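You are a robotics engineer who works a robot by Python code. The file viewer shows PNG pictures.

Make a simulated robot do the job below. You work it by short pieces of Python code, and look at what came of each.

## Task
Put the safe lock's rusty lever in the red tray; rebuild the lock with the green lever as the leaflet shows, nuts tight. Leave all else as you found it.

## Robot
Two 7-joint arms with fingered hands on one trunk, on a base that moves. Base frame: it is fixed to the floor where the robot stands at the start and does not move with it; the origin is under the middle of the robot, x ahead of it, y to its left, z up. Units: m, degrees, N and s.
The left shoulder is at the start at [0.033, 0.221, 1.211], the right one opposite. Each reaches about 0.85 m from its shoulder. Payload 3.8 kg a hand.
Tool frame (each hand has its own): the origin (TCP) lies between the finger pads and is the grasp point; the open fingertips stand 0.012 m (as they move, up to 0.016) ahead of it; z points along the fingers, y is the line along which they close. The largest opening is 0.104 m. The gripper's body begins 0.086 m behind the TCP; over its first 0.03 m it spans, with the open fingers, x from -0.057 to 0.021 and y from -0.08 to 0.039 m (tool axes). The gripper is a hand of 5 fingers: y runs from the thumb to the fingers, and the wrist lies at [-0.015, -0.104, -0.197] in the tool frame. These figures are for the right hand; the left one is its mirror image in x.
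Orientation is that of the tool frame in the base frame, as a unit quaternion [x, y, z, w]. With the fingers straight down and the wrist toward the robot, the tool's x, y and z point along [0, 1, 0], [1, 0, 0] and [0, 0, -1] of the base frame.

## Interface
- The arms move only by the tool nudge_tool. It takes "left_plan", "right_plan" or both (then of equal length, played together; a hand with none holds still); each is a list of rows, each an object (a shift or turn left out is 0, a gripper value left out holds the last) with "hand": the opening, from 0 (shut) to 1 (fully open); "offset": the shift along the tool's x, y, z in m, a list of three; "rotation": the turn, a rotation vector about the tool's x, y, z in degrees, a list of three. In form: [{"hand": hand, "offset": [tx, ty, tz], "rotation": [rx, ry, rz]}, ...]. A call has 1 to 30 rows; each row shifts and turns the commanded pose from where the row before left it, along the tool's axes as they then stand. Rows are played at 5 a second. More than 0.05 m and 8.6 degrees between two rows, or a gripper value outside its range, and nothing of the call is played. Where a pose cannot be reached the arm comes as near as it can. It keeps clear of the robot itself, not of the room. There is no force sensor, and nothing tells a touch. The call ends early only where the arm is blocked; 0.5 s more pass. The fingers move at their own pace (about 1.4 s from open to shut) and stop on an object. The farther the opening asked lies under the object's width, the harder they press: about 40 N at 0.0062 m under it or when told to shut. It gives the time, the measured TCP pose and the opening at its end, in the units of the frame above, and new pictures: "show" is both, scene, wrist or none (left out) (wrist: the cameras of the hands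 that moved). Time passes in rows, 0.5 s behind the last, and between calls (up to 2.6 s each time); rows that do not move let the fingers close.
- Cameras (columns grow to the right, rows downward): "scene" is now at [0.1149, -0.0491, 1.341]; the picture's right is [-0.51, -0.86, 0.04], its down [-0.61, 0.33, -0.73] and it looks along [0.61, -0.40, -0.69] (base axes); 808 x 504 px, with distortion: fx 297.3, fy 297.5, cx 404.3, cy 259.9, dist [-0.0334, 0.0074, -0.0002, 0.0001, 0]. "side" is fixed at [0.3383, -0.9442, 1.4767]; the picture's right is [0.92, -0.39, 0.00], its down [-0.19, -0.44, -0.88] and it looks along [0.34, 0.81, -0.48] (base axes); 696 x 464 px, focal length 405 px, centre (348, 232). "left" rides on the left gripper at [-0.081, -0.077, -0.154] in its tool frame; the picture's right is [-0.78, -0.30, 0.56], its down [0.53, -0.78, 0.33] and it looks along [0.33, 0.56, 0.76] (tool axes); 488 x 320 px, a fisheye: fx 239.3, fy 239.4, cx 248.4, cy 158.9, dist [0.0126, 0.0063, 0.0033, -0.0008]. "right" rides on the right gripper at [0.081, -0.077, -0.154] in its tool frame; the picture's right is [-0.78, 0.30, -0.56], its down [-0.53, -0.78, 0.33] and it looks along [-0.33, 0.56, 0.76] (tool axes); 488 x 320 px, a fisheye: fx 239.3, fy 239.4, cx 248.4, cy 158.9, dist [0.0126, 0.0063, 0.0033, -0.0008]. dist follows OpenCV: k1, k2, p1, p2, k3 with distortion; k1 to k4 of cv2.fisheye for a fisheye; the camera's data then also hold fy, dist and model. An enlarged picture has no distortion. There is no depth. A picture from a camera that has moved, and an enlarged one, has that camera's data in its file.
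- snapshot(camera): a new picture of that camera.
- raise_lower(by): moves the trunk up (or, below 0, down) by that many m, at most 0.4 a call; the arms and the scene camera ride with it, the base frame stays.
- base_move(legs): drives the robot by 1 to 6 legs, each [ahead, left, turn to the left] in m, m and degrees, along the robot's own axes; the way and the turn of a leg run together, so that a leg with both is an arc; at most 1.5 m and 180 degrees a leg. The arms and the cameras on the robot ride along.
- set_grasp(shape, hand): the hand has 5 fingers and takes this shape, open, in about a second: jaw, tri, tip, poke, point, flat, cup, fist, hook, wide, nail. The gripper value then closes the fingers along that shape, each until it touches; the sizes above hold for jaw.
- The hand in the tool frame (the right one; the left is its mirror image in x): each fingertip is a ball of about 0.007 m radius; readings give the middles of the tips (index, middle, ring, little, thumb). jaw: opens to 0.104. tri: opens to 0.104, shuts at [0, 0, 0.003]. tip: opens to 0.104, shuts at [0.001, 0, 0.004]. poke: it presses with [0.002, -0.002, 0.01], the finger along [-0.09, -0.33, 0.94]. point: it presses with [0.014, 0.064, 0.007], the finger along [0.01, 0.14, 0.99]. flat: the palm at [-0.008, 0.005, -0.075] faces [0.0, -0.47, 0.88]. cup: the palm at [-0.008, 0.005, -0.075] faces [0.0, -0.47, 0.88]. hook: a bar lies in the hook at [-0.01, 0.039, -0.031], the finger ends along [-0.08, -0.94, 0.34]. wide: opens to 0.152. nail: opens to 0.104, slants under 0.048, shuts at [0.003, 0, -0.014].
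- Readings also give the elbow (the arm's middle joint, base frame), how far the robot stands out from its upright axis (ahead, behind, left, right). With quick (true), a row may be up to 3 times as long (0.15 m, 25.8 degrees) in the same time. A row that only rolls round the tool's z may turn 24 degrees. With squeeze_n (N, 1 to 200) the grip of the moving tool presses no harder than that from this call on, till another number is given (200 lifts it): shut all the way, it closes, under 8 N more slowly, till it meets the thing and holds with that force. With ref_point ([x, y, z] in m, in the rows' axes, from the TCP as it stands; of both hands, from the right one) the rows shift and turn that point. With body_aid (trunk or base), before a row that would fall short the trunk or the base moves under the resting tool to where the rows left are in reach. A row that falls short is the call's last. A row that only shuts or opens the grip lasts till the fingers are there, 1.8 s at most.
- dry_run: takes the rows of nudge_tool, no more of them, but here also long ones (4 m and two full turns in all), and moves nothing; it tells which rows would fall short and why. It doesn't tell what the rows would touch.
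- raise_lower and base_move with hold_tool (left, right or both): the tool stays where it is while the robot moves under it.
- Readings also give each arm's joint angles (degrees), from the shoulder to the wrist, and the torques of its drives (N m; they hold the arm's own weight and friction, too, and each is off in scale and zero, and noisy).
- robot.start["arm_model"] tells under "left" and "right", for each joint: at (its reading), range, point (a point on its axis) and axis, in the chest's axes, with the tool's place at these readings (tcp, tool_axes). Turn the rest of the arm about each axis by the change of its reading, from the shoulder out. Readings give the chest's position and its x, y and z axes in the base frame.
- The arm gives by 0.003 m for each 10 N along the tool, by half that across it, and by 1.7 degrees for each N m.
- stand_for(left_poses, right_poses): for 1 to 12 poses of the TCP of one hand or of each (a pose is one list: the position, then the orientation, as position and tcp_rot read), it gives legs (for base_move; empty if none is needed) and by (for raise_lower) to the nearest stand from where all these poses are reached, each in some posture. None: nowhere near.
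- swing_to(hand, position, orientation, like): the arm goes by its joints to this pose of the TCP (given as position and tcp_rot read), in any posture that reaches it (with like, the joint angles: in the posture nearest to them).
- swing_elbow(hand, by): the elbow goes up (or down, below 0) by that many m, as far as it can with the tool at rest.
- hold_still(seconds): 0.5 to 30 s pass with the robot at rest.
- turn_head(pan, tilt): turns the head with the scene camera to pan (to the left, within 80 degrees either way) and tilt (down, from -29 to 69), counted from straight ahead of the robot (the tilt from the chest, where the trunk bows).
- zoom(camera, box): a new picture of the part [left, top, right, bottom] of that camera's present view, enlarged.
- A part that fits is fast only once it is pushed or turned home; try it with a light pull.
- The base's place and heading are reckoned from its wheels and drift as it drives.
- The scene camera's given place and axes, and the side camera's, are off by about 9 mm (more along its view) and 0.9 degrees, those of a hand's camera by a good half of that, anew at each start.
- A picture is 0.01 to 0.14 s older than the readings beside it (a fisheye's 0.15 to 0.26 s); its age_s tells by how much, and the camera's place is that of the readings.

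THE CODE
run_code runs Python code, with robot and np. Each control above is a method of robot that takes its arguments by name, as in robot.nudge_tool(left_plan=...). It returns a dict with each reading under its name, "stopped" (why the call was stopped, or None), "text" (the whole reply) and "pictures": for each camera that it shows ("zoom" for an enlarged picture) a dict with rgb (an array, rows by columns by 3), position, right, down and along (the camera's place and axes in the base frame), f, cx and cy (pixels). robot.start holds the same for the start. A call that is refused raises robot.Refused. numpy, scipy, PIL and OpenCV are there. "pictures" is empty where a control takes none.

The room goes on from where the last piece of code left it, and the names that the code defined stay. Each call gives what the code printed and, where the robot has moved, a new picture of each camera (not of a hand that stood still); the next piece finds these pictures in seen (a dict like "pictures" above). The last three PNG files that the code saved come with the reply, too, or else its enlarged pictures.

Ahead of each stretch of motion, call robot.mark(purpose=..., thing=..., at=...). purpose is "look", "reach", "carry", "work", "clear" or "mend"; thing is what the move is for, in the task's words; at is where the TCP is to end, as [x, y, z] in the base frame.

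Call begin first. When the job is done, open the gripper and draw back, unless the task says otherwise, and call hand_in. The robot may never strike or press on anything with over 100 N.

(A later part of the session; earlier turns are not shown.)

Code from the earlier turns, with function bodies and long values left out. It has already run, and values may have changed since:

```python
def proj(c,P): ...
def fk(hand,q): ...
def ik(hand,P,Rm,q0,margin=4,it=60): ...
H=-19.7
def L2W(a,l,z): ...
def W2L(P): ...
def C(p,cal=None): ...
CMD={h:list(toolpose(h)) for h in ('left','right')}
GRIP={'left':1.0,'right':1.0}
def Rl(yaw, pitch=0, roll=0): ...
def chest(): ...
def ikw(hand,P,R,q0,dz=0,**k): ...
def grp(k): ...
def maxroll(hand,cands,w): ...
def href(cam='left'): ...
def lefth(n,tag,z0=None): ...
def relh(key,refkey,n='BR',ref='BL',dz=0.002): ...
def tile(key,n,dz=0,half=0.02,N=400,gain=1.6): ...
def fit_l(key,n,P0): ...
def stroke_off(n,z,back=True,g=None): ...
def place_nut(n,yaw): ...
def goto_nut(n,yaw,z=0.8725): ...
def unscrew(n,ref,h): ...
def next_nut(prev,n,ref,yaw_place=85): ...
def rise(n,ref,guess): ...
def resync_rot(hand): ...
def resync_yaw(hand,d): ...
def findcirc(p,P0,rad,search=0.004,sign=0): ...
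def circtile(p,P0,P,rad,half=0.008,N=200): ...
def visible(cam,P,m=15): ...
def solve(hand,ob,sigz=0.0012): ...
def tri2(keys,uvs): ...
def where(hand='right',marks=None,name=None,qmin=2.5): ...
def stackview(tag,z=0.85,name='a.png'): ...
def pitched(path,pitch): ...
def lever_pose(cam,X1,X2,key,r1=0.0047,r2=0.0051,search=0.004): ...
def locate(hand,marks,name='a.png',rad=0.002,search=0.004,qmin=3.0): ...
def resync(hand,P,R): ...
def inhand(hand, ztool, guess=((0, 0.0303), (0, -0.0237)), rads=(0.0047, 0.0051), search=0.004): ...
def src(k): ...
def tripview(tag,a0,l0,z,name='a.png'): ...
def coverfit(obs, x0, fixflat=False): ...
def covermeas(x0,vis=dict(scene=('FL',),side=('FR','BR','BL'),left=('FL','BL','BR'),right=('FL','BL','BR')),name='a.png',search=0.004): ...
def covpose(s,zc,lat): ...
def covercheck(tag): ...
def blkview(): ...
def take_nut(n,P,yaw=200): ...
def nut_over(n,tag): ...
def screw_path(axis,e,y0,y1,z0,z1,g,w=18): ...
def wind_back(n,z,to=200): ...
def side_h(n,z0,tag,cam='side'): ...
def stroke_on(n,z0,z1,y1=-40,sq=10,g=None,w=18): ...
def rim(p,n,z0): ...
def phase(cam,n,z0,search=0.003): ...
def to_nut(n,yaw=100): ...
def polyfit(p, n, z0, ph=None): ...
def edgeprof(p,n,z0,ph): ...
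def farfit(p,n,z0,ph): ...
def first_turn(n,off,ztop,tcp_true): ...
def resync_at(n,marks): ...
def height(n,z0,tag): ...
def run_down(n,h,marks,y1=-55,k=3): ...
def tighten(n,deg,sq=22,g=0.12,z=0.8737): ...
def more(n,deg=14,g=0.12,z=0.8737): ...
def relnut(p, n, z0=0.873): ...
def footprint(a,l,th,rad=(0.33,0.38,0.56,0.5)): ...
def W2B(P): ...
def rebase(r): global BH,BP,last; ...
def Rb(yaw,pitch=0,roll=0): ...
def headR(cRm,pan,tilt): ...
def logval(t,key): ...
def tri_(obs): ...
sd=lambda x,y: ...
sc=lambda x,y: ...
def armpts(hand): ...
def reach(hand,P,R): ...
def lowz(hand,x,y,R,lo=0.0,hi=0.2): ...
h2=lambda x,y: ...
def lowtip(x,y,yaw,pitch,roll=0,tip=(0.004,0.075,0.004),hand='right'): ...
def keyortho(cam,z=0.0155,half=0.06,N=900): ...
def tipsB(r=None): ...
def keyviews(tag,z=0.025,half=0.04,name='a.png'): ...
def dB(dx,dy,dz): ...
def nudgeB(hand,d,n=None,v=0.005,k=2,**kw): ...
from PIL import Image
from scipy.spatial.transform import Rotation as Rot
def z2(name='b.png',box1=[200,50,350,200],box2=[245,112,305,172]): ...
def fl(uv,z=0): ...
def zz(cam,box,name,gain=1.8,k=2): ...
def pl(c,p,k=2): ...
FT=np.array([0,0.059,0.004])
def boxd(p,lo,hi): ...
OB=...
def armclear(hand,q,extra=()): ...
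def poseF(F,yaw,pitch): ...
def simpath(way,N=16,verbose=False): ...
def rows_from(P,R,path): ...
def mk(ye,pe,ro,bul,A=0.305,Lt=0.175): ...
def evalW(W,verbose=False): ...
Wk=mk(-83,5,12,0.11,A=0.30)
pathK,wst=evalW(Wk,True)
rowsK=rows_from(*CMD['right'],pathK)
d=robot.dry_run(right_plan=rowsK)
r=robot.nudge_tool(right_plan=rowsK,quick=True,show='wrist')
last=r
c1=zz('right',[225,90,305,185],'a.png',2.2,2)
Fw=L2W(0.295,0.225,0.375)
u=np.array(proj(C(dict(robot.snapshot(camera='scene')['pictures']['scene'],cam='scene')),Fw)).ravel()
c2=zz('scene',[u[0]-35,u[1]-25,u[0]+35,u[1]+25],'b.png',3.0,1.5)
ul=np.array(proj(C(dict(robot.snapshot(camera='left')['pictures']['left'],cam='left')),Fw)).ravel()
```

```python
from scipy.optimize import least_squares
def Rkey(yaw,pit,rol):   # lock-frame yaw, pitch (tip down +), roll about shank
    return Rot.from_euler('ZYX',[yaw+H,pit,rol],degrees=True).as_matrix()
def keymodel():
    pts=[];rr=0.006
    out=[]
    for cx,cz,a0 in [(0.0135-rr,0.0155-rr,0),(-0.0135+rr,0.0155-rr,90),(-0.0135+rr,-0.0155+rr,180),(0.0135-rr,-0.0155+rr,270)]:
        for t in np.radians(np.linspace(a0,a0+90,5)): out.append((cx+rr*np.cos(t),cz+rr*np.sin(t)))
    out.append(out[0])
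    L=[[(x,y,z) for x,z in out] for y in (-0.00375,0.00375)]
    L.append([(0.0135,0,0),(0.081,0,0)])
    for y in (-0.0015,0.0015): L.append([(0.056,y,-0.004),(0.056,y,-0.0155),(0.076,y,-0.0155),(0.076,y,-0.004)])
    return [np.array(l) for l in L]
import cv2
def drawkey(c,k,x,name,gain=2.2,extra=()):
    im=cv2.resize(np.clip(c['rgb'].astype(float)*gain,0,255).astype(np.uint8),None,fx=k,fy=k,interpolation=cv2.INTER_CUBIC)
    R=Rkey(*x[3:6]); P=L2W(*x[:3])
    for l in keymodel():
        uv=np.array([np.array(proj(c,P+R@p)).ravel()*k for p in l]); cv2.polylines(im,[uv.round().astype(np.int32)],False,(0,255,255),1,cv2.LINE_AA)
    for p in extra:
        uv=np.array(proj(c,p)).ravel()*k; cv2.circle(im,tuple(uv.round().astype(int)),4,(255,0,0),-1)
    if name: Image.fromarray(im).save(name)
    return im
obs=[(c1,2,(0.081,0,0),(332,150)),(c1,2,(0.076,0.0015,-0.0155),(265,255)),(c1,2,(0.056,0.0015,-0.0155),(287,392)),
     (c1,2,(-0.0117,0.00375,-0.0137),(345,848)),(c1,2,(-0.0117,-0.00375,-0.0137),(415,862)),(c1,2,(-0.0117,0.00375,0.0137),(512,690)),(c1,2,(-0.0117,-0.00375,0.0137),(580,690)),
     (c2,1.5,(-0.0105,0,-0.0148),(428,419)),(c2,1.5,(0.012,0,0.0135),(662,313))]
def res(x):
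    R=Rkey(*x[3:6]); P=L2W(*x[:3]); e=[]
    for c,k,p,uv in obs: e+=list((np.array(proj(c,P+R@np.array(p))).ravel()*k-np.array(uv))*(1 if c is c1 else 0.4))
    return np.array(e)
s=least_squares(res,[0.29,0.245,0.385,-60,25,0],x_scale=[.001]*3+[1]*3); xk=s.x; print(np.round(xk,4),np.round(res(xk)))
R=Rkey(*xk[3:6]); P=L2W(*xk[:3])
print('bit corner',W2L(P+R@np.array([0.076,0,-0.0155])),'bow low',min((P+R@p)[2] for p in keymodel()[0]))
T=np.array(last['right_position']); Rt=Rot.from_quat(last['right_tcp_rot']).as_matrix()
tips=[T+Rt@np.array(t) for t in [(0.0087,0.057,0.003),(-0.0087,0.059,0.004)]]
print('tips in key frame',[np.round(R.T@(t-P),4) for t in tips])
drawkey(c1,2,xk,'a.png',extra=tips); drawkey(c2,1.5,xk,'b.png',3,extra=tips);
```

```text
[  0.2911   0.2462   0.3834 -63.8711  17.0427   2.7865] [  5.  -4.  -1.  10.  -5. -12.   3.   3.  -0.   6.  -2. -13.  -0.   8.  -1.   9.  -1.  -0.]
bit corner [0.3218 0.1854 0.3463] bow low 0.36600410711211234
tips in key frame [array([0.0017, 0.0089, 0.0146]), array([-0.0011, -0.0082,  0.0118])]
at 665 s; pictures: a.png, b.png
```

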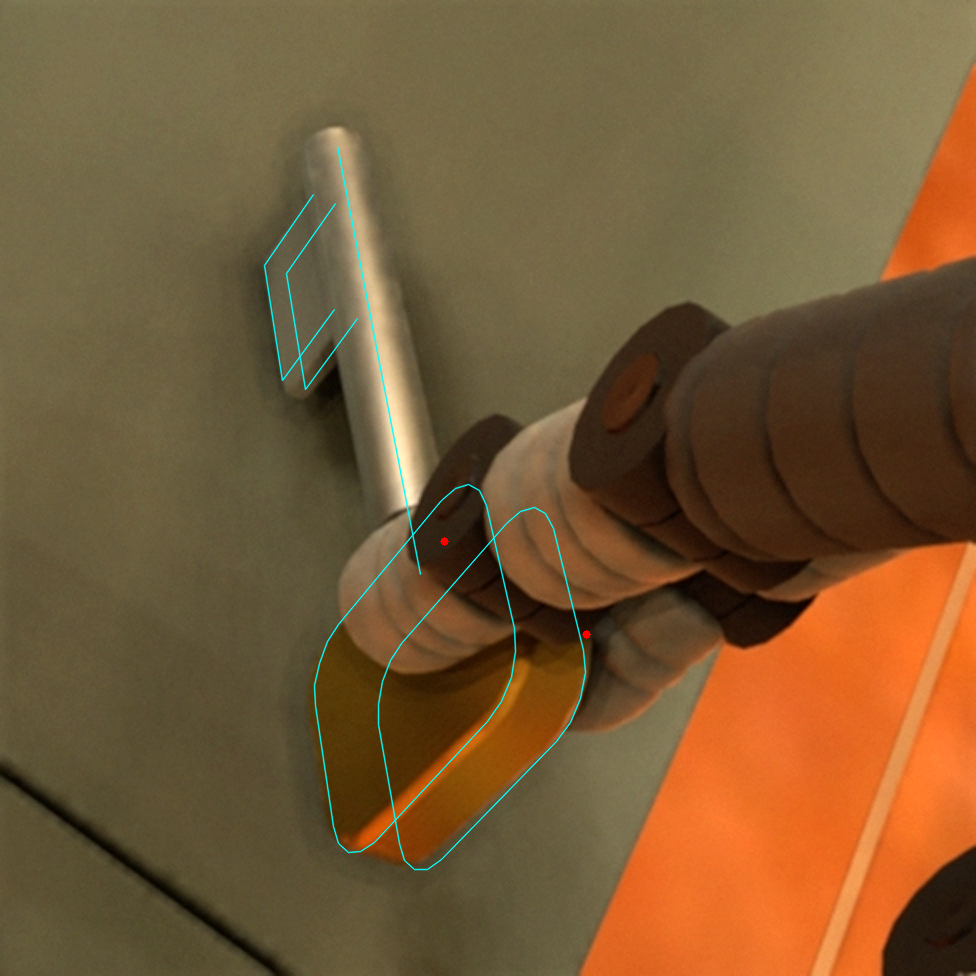

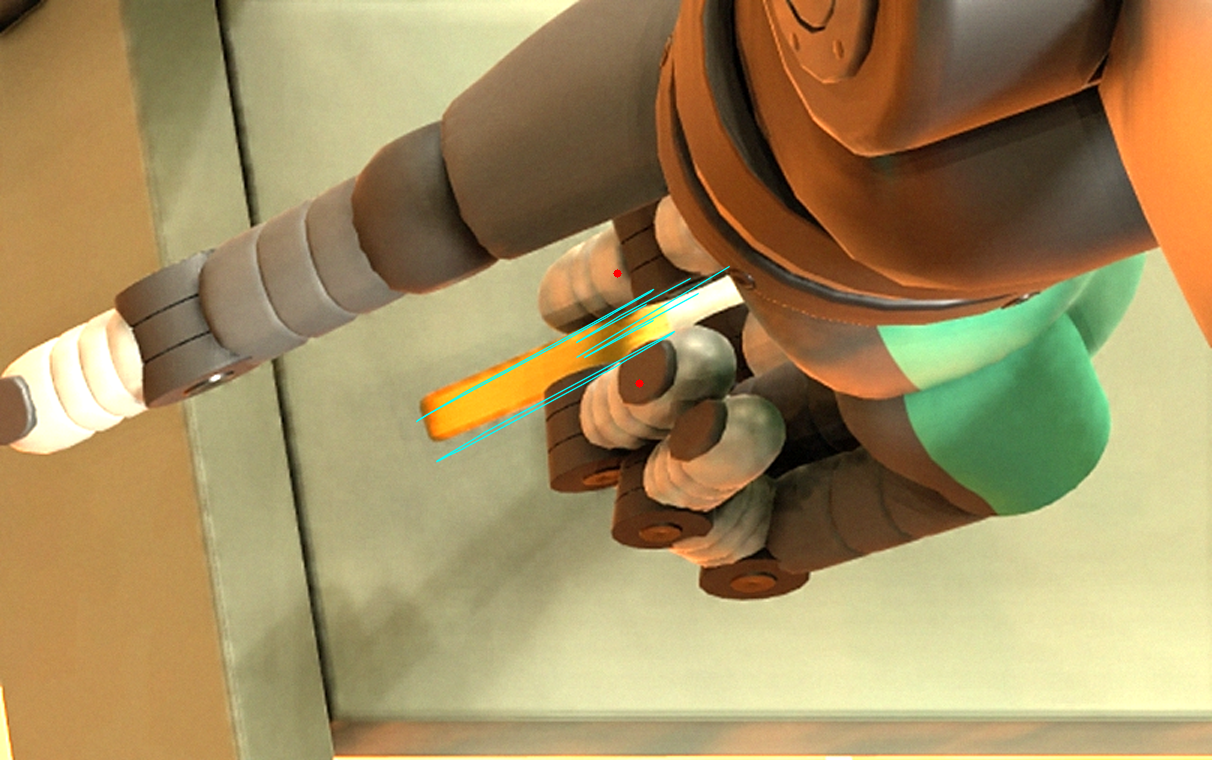

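```python
w0=Wk[-1].copy(); d=np.array([np.cos(np.radians(-70)),np.sin(np.radians(-70))])
w1=np.array([w0[0]-0.007*d[0],w0[1]-0.007*d[1],w0[2]-0.0225,-80,-11,1.5])
path=[]
for t in (0.2,0.5,0.8,0.95,1.0):
    w=w0+(w1-w0)*t; R=Rl(*w[3:6]); path.append((L2W(*w[:3])-R@FT,R,1.0))
o=ikw('right',path[-1][0],path[-1][1],np.array(last['right_joint angles'])); print(armclear('right',o[0]))
robot.mark(purpose='mend',thing='dropped key',at=[float(x) for x in path[-1][0]])
r=robot.nudge_tool(right_plan=rows_from(*CMD['right'],path),show='wrist'); last=r
CMD['right']=path[-1][:2]
print(r['time'],r['stopped'],r['right_fingertips'][:2],W2L(np.array(r['right_position'])),W2L(path[-1][0]))
Image.fromarray(r['pictures']['right']['rgb']).resize((976,640),Image.BICUBIC).save('c.png')
c1=zz('right',[225,90,305,185],'a.png',2.2,2)
c2=zz('scene',[u[0]-38,u[1]-22,u[0]+32,u[1]+28],'b.png',3.0,1.5)
```

```text
((np.float64(0.04360936939563366), 'elbow', 'top'), array([-0.0624,  0.4195,  0.6937]), array([0.2477, 0.3635, 0.5985]))
666.2 None [[0.0082, 0.0503, 0.0059], [-0.0095, 0.0588, 0.0032]] [0.2793 0.3037 0.387 ] [0.2792 0.3033 0.3857]
at 666 s; pictures: scene, right, side, c.png, a.png, b.png
```

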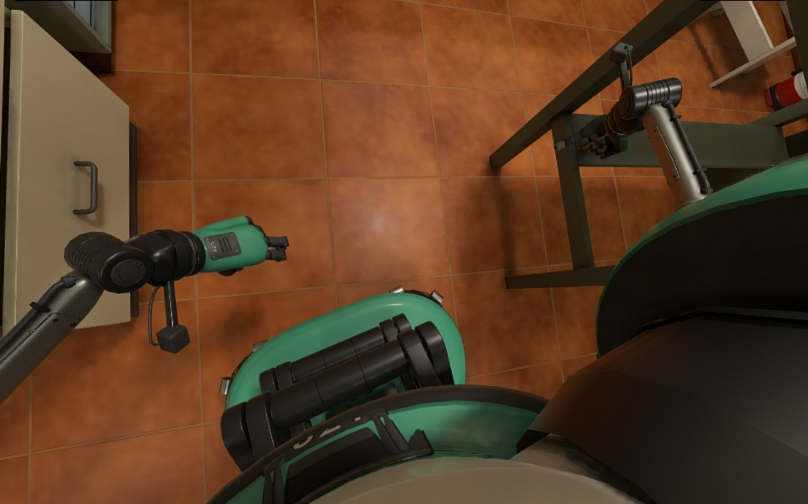

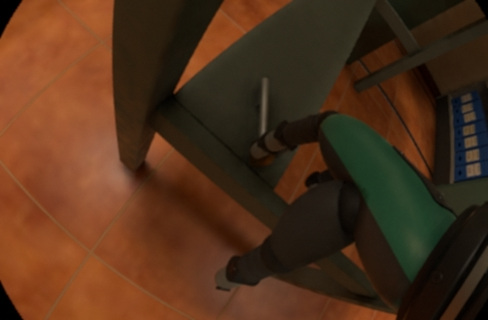

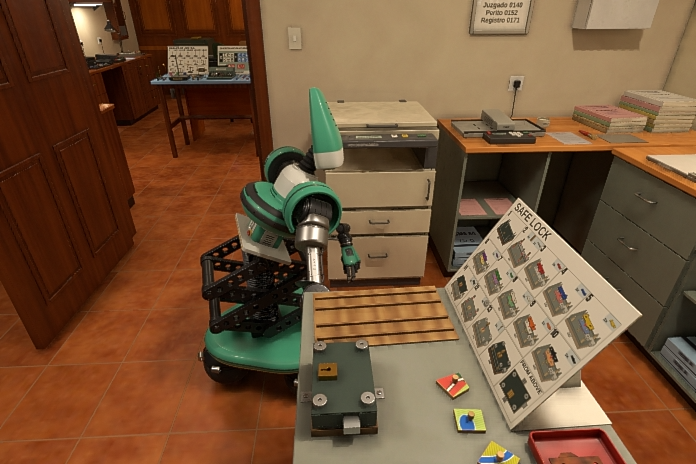

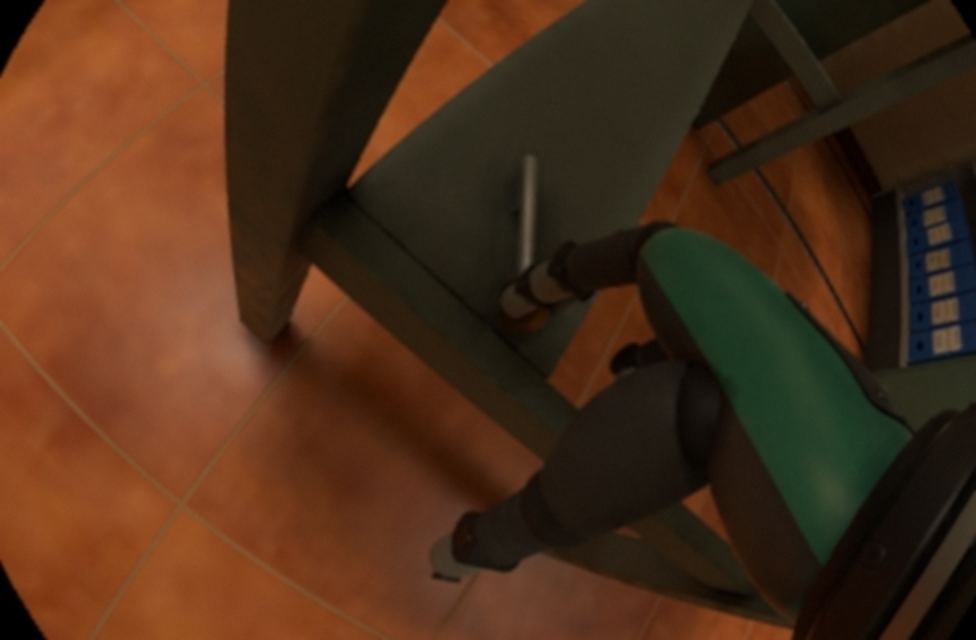

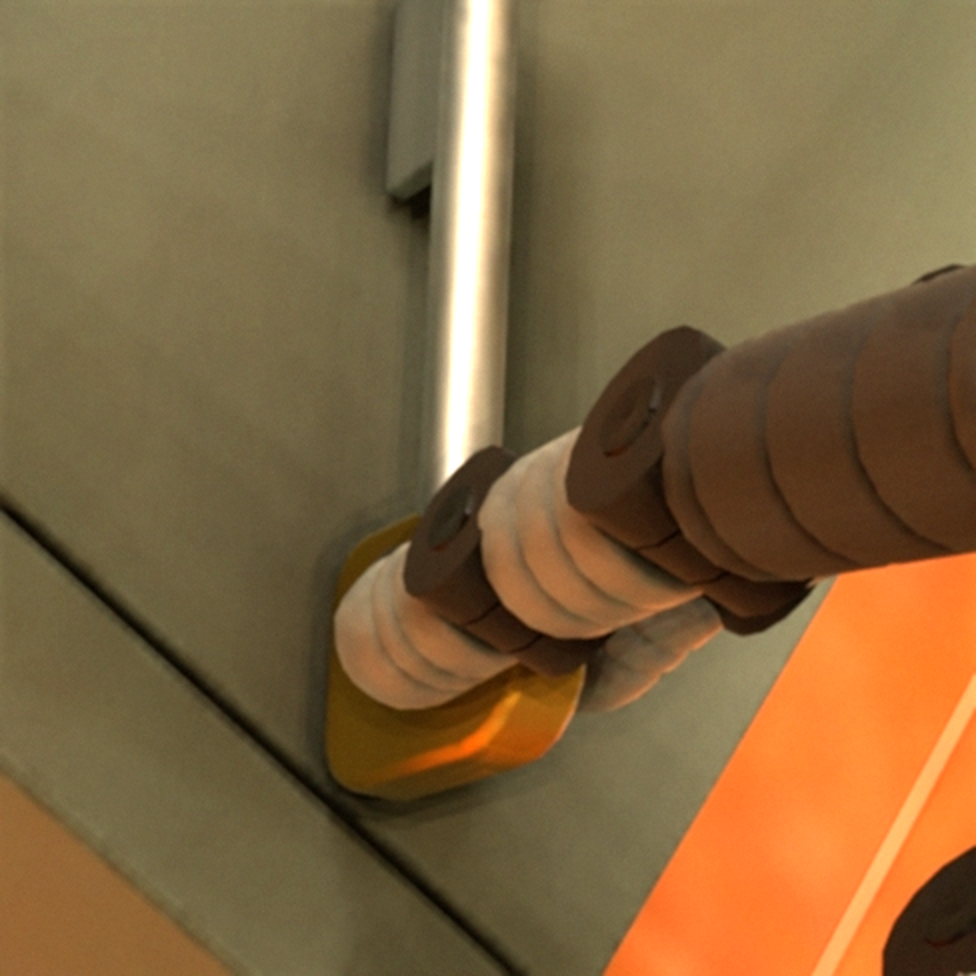

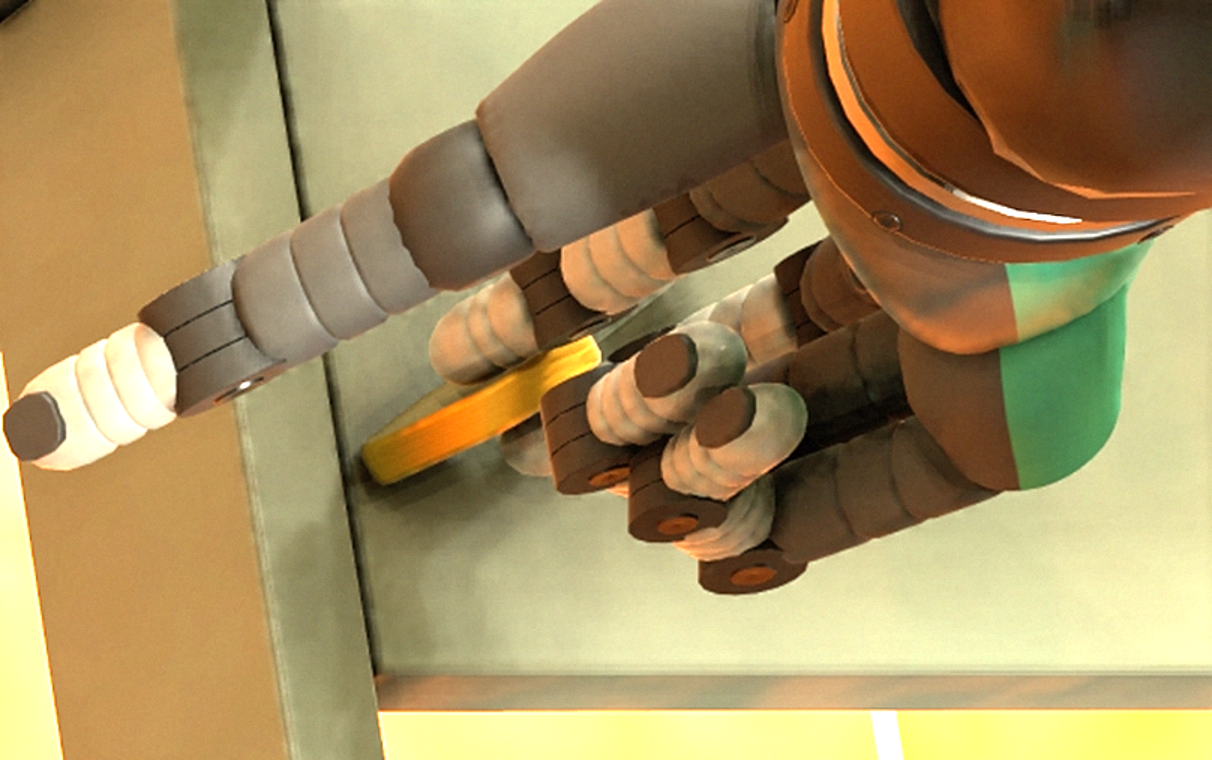

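```python
obs=[(c1,2,(0.056,0.0015,-0.0155),(390,190)),(c1,2,(0.045,0,0),(476,235)),
     (c1,2,(-0.0117,0.00375,-0.0137),(338,778)),(c1,2,(-0.0117,-0.00375,-0.0137),(398,798)),(c1,2,(-0.0117,-0.00375,0.0137),(568,725)),(c1,2,(0.0117,0.00375,-0.0137),(348,555)),
     (c2,1.5,(-0.0105,0,-0.0148),(372,468)),(c2,1.5,(0.0095,0,0.0152),(596,352))]
def res2(x):
    e=list(res(x)); R=Rkey(*x[3:6]); P=L2W(*x[:3])
    # shank point only across the line
    e[3]=0
    a=np.array(proj(c1,P+R@np.array([0.02,0,0]))).ravel()*2; b=np.array(proj(c1,P+R@np.array([0.065,0,0]))).ravel()*2
    n=np.array([-(b-a)[1],(b-a)[0]]); n/=np.linalg.norm(n); e[2]=n@(np.array([484,20])-a); e[3]=n@(np.array([462,440])-a)
    return np.array(e)
s=least_squares(res2,[0.29,0.245,0.365,-60,0,0],x_scale=[.001]*3+[1]*3); xk=s.x; print(np.round(xk,4),np.round(res2(xk)))
R=Rkey(*xk[3:6]); P=L2W(*xk[:3])
print('bit corner',W2L(P+R@np.array([0.076,0,-0.0155])),'bow low',min((P+R@p)[2] for p in keymodel()[0]))
drawkey(c1,2,xk,'a.png'); drawkey(c2,1.5,xk,'b.png',3);
```

```text
[  0.2892   0.2518   0.3628 -60.9957   5.3902   2.0747] [ -4.  -1.  -3.  -2.  -3.   1.   2.  -2.   2.  -2.   3.   1. -11.   2.  -9.  -7.]
bit corner [0.3256 0.1871 0.3403] bow low 0.34658866806176847
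at 666 s; pictures: a.png, b.png
```

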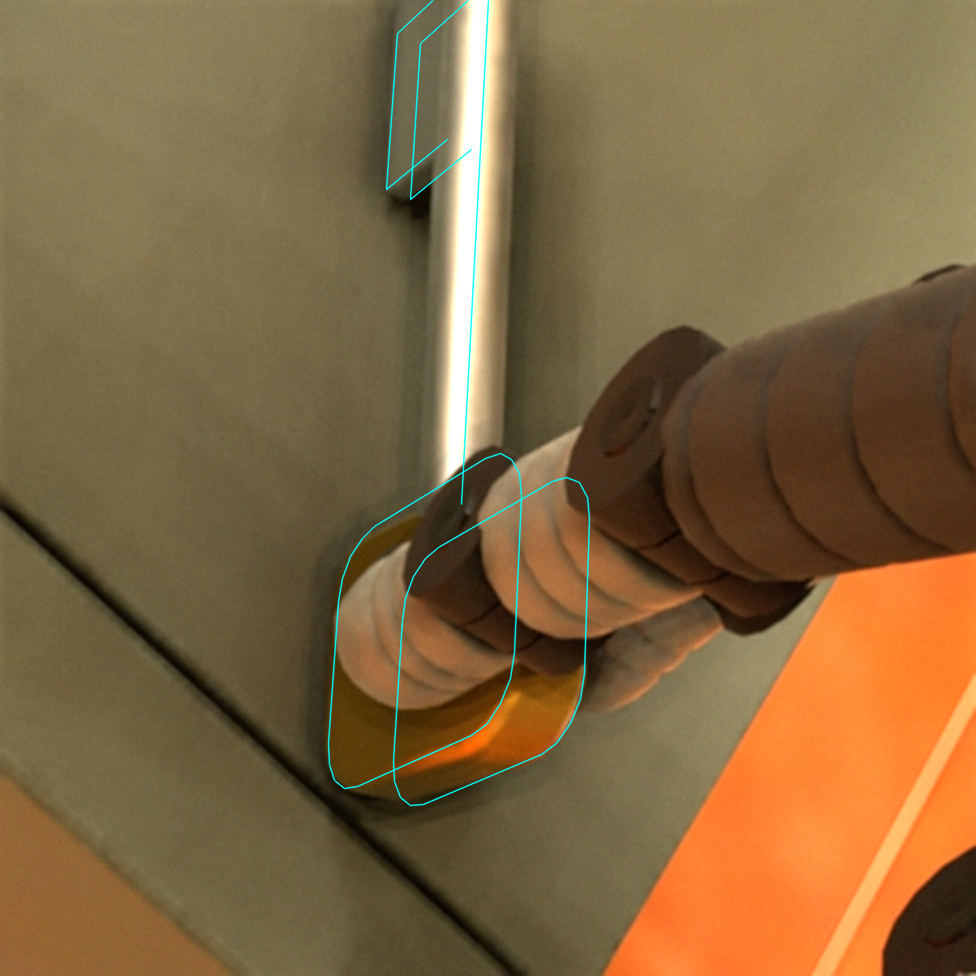

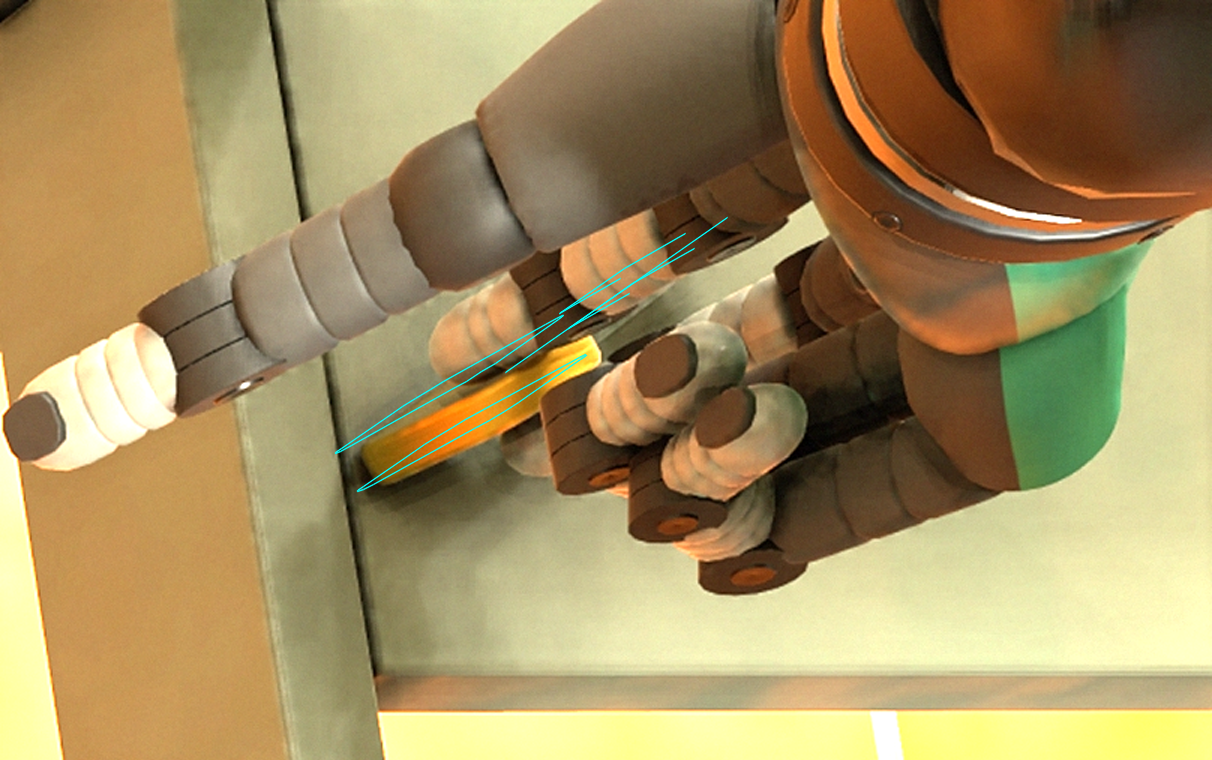

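```python
robot.mark(purpose='mend',thing='dropped key',at=[float(x) for x in CMD['right'][0]])
r=robot.set_grasp(shape='cup',hand='right'); last=r; GRIP['right']=1.0
print(r['time'],r['stopped'],r['right_fingertips'])
c1=zz('right',[205,65,315,185],'a.png',2.2,2)
c2=zz('scene',[u[0]-38,u[1]-22,u[0]+32,u[1]+28],'b.png',3.0,1.5)
```

```text
667.1 None [[0.0198, 0.0957, -0.025], [-0.009, 0.1067, -0.0192], [-0.0373, 0.0926, -0.019], [-0.0621, 0.0666, -0.0296], [0.056, 0.0376, -0.0322]]
at 667 s; pictures: scene, right, side, a.png, b.png
```

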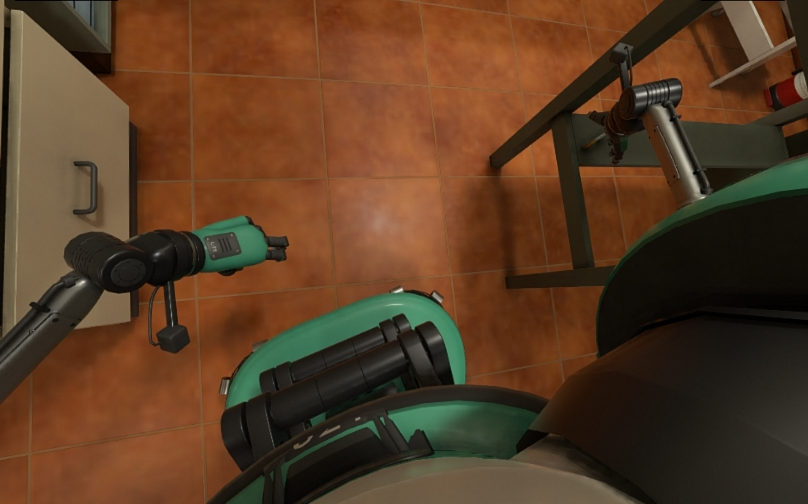

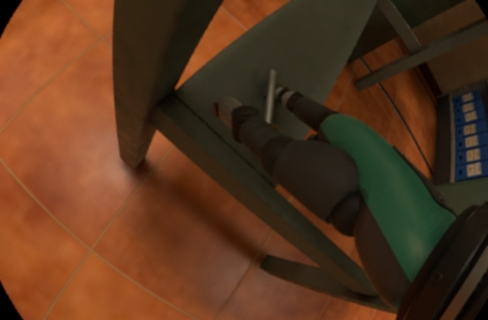

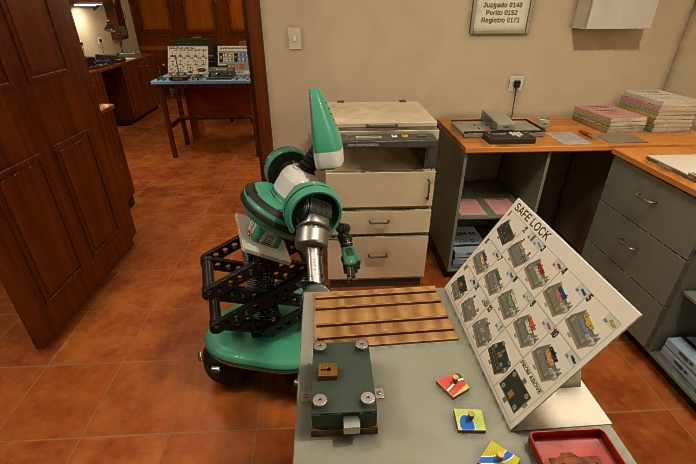

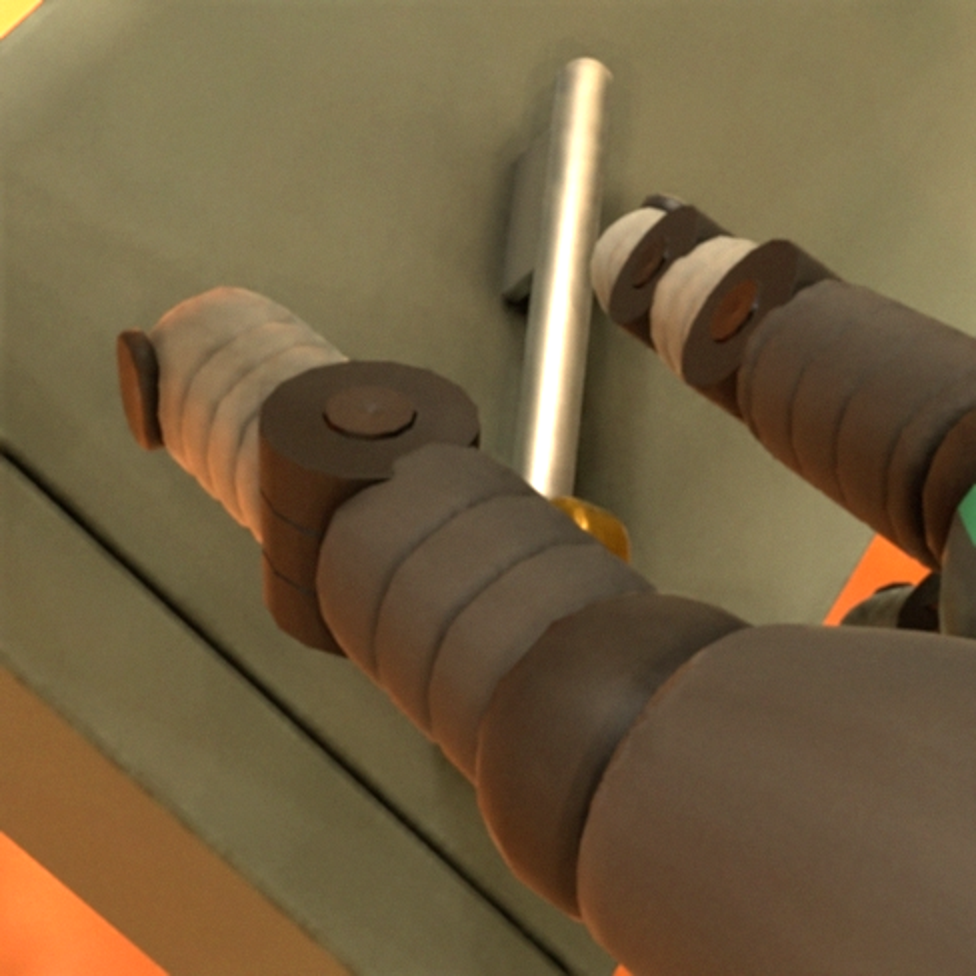

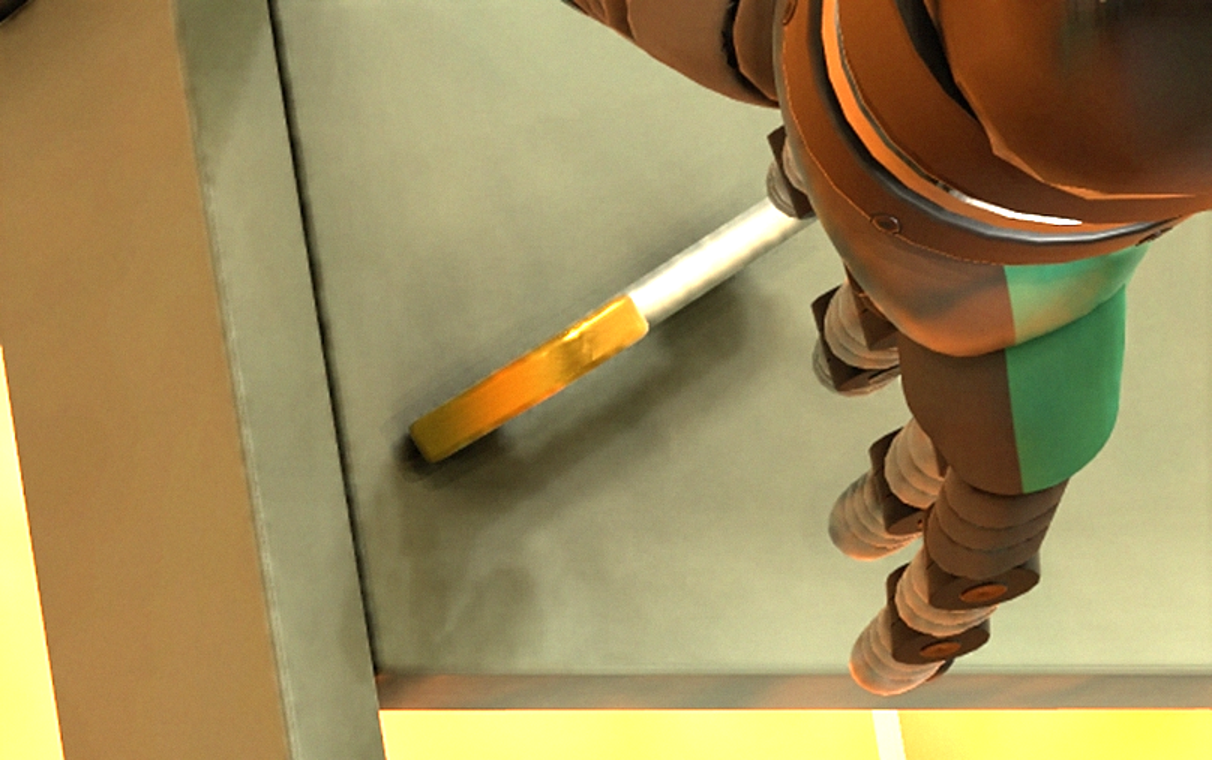

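```python
obs=[(c1,2,(0.056,0.0015,-0.0155),(505,297)),(c1,2,(0.081,0,0),(586,78)),(c1,2,(0.076,0.0015,-0.0155),(515,160)),(c1,2,(0.018,0,0),(549,480)),
     (c2,1.5,(-0.0095,0,-0.0148),(421,445)),(c2,1.5,(0.009,0,0.0150),(637,312))]
def res3(v):
    x=[v[0],v[1],0.3645,v[2],v[3],0]
    e=list(res(x)); R=Rkey(*x[3:6]); P=L2W(*x[:3])
    a=np.array(proj(c1,P+R@np.array([0.02,0,0]))).ravel()*2; b=np.array(proj(c1,P+R@np.array([0.065,0,0]))).ravel()*2
    n=np.array([-(b-a)[1],(b-a)[0]]); n/=np.linalg.norm(n); e[6]=n@(np.array([549,480])-a); e[7]=0
    a=np.array(proj(c2,P+R@np.array([0.03,0,0]))).ravel()*1.5; b=np.array(proj(c2,P+R@np.array([0.065,0,0]))).ravel()*1.5
    n=np.array([-(b-a)[1],(b-a)[0]]); n/=np.linalg.norm(n); e.append(0.4*n@(np.array([780,215])-a))
    return np.array(e)
s=least_squares(res3,[0.29,0.245,-60,0],x_scale=[.001]*2+[1]*2); v=s.x; print(np.round(v,4),np.round(res3(v)))
xk=[v[0],v[1],0.3645,v[2],v[3],0]
drawkey(c1,2,xk,'a.png'); drawkey(c2,1.5,xk,'b.png',3);
def Rgr(yaw,phi):  # pronated end-on grasp, key direction yaw (lock frame)
    Rk=Rkey(yaw,0,0); K=Rk[:,0]; D=np.array([0,0,-1.]); p=np.radians(phi)
    z=np.cos(p)*K+np.sin(p)*D; x=-np.sin(p)*K+np.cos(p)*D
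    return np.c_[x,np.cross(z,x),z]
q0=np.array(last['right_joint angles'])
for phi in (10,20,30):
    R=Rgr(v[2],phi); P=L2W(v[0],v[1],0.368)
    Pp,Rp=CMD['right']; q=q0.copy(); Pm=P-R[:,2]*0.10+np.array([0,0,0.04]); rv=Rot.from_matrix(Rp.T@R).as_rotvec(); wst=(1,)
    for t in np.linspace(0,1,21)[1:]:
        o=ikw('right',Pp+(Pm-Pp)*t,Rp@Rot.from_rotvec(rv*t).as_matrix(),q); q=np.array(o[0]); b=armclear('right',q)
        if b[0][0]<wst[0]: wst=b[0]
    print(phi,round(np.degrees(np.linalg.norm(rv))),'pre',np.round(q),round(o[1],4),wst,np.round(b[1],3))
    for t in np.linspace(0,1,6)[1:]:
        o=ikw('right',Pm+(P-Pm)*t,R,q); q=np.array(o[0]); b=armclear('right',q)
    print('   grasp',np.round(q),round(o[1],4),b[0],np.round(b[1],3))
```

```text
[  0.2902   0.2408 -61.9244   2.0722] [ -4. -11.   2.   3.  -1.   5.   0.   0.  -4.   6.  -1.   5.  -2.]
10 134 pre [-16.  71. -22.  95. -59. -73.  71.] 0.0 (np.float64(-0.02277813468632217), 'elbow', 'top') [-0.046  0.377  0.777]
   grasp [  7.  58. -29.  60. -77. -54.  87.] 0.0001 (np.float64(0.03108977281368279), 'elbow', 'top') [-0.042  0.413  0.705]
20 129 pre [-44.  72.   9. 103. -55. -61.  73.] 0.0 (np.float64(-0.033485523746096), 'elbow', 'top') [-0.063  0.366  0.818]
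   grasp [ -3.  61. -18.  68. -75. -44.  89.] 0.0001 (np.float64(0.005147960673159327), 'elbow', 'top') [-0.053  0.397  0.73 ]
30 125 pre [-49.  56.  29. 108. -53. -38.  65.] 0.0 (np.float64(-0.01624409235378512), 'elbow', 'top') [-0.135  0.375  0.816]
   grasp [-12.  60.  -2.  72. -78. -29.  93.] 0.0001 (np.float64(-0.0037305225409110312), 'elbow', 'top') [-0.073  0.392  0.739]
at 667 s; pictures: a.png, b.png
```

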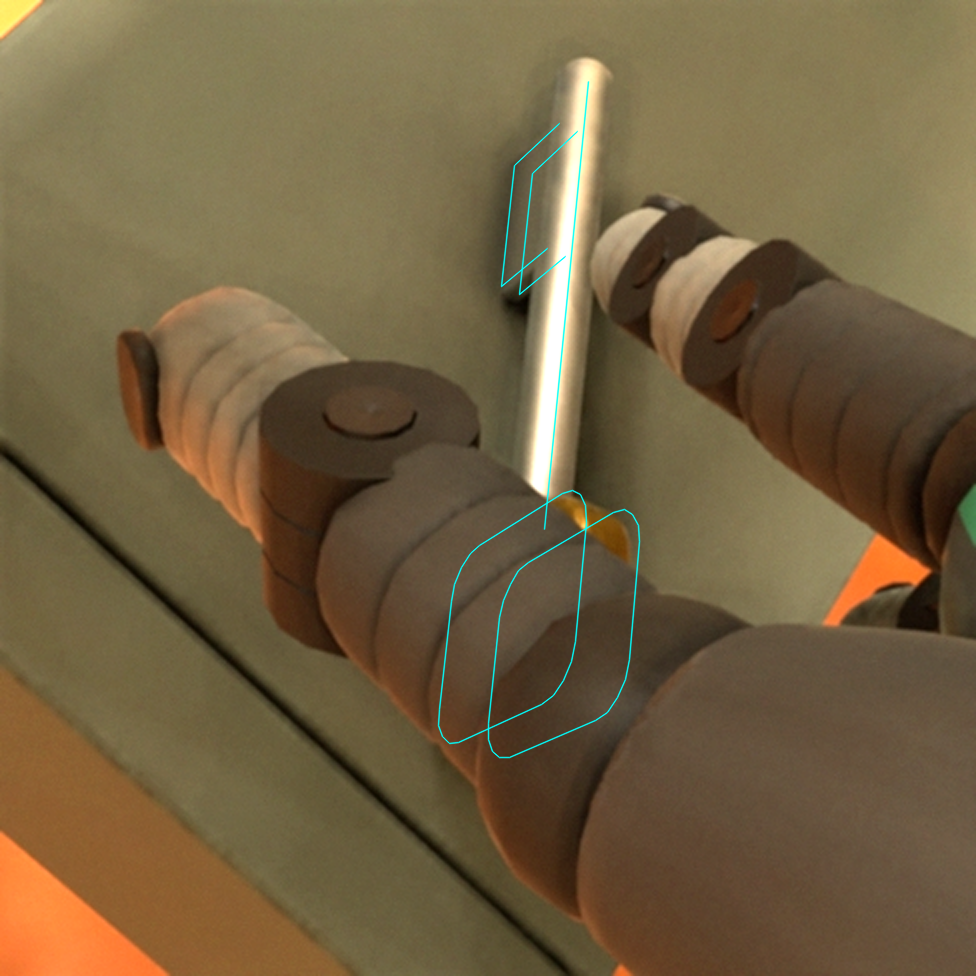

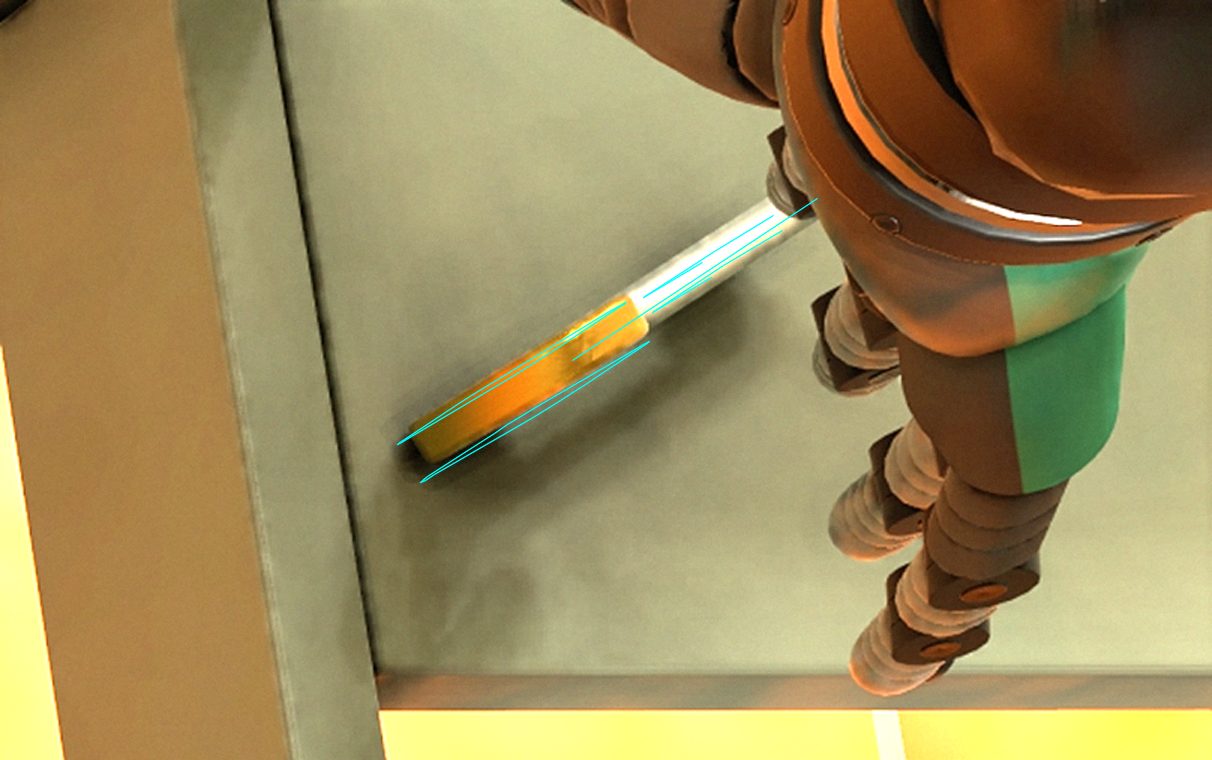

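```python
KB=np.array([0.2905,0.2400,0.364]); KY=-62.0
def swivel(hand,q,deg):
    q=np.array(q,float); P,R,pts,axs=fk(hand,q); n=int(abs(deg)/3)+1
    for i in range(n):
        p,Rr,pts,axs=fk(hand,q)
        J=np.vstack([np.cross(axs,p-pts).T,axs.T]); nv=np.linalg.svd(J)[2][-1]
        ax=pts[5]-pts[1]; ax/=np.linalg.norm(ax)
        om=(axs[:3].T@nv[:3])@ax
        q=q+nv/om*(deg/n); q=np.array(ik(hand,P,R,q)[0])
    return q
def handballs(shape='tri',g=1.0):
    y=0.007+0.052*g
    return [('thumb',(0,-y,0.002),0.009),('idx',(0.0087,y,0.003),0.009),('mid',(-0.0087,y,0.004),0.009),('knI',(0.008,0.05,-0.045),0.014),('knL',(-0.045,0.03,-0.05),0.016),('thb',(0.003,-0.05,-0.06),0.018),('palm',(-0.015,-0.02,-0.1),0.04)]
phi=15; Rg=Rgr(KY,phi); Pg=L2W(*(KB+[0,0,0.003])); Ppre=Pg-Rg[:,2]*0.065+np.array([0,0,0.005])
o=ikw('right',Ppre,Rg,np.array([0,58,-25,70,-70,-55,85.])); qp=np.array(o[0]); print(np.round(qp),o[1])
for sw in (-60,-40,-20,0,20,40,60):
    q=swivel('right',qp,sw); b=armclear('right',q); print(sw,np.round(q),round(b[0][0],3),b[0][1:],np.round(b[1],3), 'robot',np.round(W2B(L2W(*b[1])),3))
```

```text
[-10.  66. -21.  83. -64. -60.  77.] 0.00016393426046803664
-60 [  83.   72. -143.   83.  -35.  -81.   96.] 0.014 ('elbow', 'top') [0.076 0.414 0.783] robot [ 0.228 -0.494  0.783]
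-40 [  74.   75. -130.   83.  -39.  -79.   93.] 0.005 ('elbow', 'top') [0.06  0.405 0.783] robot [ 0.21  -0.498  0.783]
-20 [ 16.  76. -59.  83. -52. -70.  84.] -0.014 ('elbow', 'top') [-0.     0.386  0.772] robot [ 0.147 -0.5    0.772]
0 [-10.  66. -21.  83. -64. -60.  77.] -0.013 ('elbow', 'top') [-0.056  0.386  0.752] robot [ 0.093 -0.484  0.752]
20 [-15.  52.  -2.  83. -77. -48.  72.] 0.018 ('elbow', 'top') [-0.11   0.405  0.722] robot [ 0.046 -0.451  0.722]
40 [-14.  38.  11.  83. -91. -36.  70.] 0.078 ('elbow', 'top') [-0.15   0.44   0.687] robot [ 0.018 -0.406  0.687]
60 [  -9.   25.   23.   83. -110.  -24.   74.] 0.096 ('wrist', 'legF') [-0.171  0.487  0.652] robot [ 0.01  -0.355  0.652]
at 667 s; pictures: none, as the robot has not moved
```

```python
OB['key']=((0.278,0.16,0.349),(0.335,0.256,0.381))
qpre=swivel('right',qp,50); print(np.round(qpre))
wl=np.array([0.275,0.325,0.44,-75,0,10.])
w1=np.array([w1[0],w1[1],w1[2],-80,-11,1.5])
pathL=[]
for t,tz in ((0.02,0.15),(0.12,0.42),(0.35,0.72),(0.65,0.92),(0.9,1),(1,1)):
    w=w1+(wl-w1)*t; w[2]=w1[2]+(wl[2]-w1[2])*tz; R=Rl(*w[3:6]); pathL.append((L2W(*w[:3])-R@FT,R,1.0))
q=np.array(last['right_joint angles'])
for P,R,g in pathL:
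    q=np.array(ikw('right',P,R,q)[0]); b=armclear('right',q,[('idx',(0.0198,0.0957,-0.025),0.008),('mid',(-0.009,0.1067,-0.0192),0.008),('th',(0.056,0.0376,-0.0322),0.009)]); print(np.round(q),round(b[0][0],3),b[0][1:])
ql=q.copy()
cp,cR=chest()
for t in np.linspace(0,1,11):
    q=ql+(qpre-ql)*t; b=armclear('right',q,handballs()); p,R,_,_=fk('right',q)
    print(round(t,1),np.round(W2L(cR@p+cp),3),round(b[0][0],3),b[0][1:],np.round(b[1],3))
q=qpre.copy()
for t in np.linspace(0,1,5):
    q=np.array(ikw('right',Ppre+(Pg-Ppre)*t,Rg,q)[0]); OBk=OB.pop('key'); b=armclear('right',q,handballs(g=0.35)); OB['key']=OBk; print(np.round(q),round(b[0][0],3),b[0][1:],np.round(b[1],3))
```

```text
[-12.  31.  17.  83. -99. -29.  71.]
[  2.  49.  25.  84.  29. -71.  82.] 0.005 ('mid', 'key')
[ -1.  48.  28.  90.  28. -73.  84.] 0.025 ('mid', 'key')
[ -6.  46.  31.  99.  24. -74.  87.] 0.038 ('elbow', 'top')
[-10.  43.  32. 107.  19. -75.  92.] 0.046 ('elbow', 'top')
[-12.  41.  30. 112.  13. -75.  95.] 0.056 ('elbow', 'top')
[-12.  40.  29. 114.  10. -74.  97.] 0.06 ('elbow', 'top')
0.0 [0.259 0.382 0.444] 0.06 ('elbow', 'top') [-0.137  0.43   0.694]
0.1 [0.264 0.347 0.443] 0.065 ('elbow', 'top') [-0.139  0.433  0.691]
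0.2 [0.267 0.318 0.446] 0.07 ('elbow', 'top') [-0.142  0.436  0.689]
0.3 [0.269 0.295 0.449] 0.069 ('idx', 'legB') [-0.145  0.439  0.686]
0.4 [0.271 0.279 0.452] 0.062 ('idx', 'legB') [-0.148  0.442  0.684]
0.5 [0.273 0.27  0.452] 0.055 ('idx', 'legB') [-0.15   0.445  0.681]
0.6 [0.274 0.267 0.449] 0.049 ('idx', 'legB') [-0.153  0.449  0.678]
0.7 [0.275 0.269 0.442] 0.045 ('idx', 'legB') [-0.155  0.452  0.676]
0.8 [0.273 0.275 0.429] 0.046 ('idx', 'legB') [-0.158  0.456  0.674]
0.9 [0.269 0.285 0.411] 0.04 ('thumb', 'rail') [-0.161  0.459  0.671]
1.0 [0.261 0.295 0.389] 0.029 ('thumb', 'rail') [-0.163  0.463  0.669]
[-12.  31.  17.  83. -99. -29.  71.] 0.028 ('idx', 'rail') [-0.163  0.463  0.669]
[ -10.   34.   16.   79. -101.  -30.   75.] 0.016 ('idx', 'rail') [-0.149  0.457  0.669]
[  -7.   36.   14.   74. -103.  -30.   79.] 0.01 ('idx', 'rail') [-0.134  0.451  0.669]
[  -5.   38.   12.   69. -104.  -31.   83.] 0.004 ('idx', 'board') [-0.119  0.447  0.669]
[  -1.   41.    8.   64. -106.  -32.   88.] -0.001 ('idx', 'board') [-0.102  0.444  0.668]
at 667 s; pictures: none, as the robot has not moved
```

```python
robot.mark(purpose='mend',thing='dropped key',at=[float(x) for x in Ppre])
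r=robot.nudge_tool(right_plan=rows_from(*CMD['right'],pathL)); last=r; CMD['right']=pathL[-1][:2]
print(r['time'],r['stopped'],r['right_joint angles'])
r=robot.set_grasp(shape='tri',hand='right'); last=r; GRIP['right']=1.0
ql=np.array(r['right_joint angles'])
wst=min(armclear('right',ql+(qpre-ql)*t,handballs())[0][0] for t in np.linspace(0,1,21)); print('worst',wst)
if wst>0.02 and r['stopped'] is None:
    r=robot.swing_to(hand='right',position=[float(x) for x in Ppre],orientation=[float(x) for x in Rot.from_matrix(Rg).as_quat()],like=[float(x) for x in qpre])
    last=r; CMD['right']=(Ppre.copy(),Rg.copy())
    print(r['time'],r['stopped'],r['right_joint angles'],W2L(np.array(r['right_position'])),W2L(Ppre),r['chest position'])
    c1=zz('right',[150,40,350,240],'a.png',2.2,2)
    c2=zz('scene',[u[0]-48,u[1]-27,u[0]+32,u[1]+33],'b.png',3.0,1.5)
    drawkey(c1,2,xk,'a.png'); drawkey(c2,1.5,xk,'b.png',3);
```

```text
668.9 None [-12.1, 39.3, 29.2, 114.2, 9.9, -75.0, 96.7]
worst 0.029300373586199253
672.7 None [-12.0, 32.2, 16.3, 83.3, -97.3, -30.3, 69.9] [0.2606 0.2948 0.3884] [0.261  0.2954 0.3888] [0.6697, 0.4227, 0.8889]
at 673 s; pictures: scene, right, side, a.png, b.png
```

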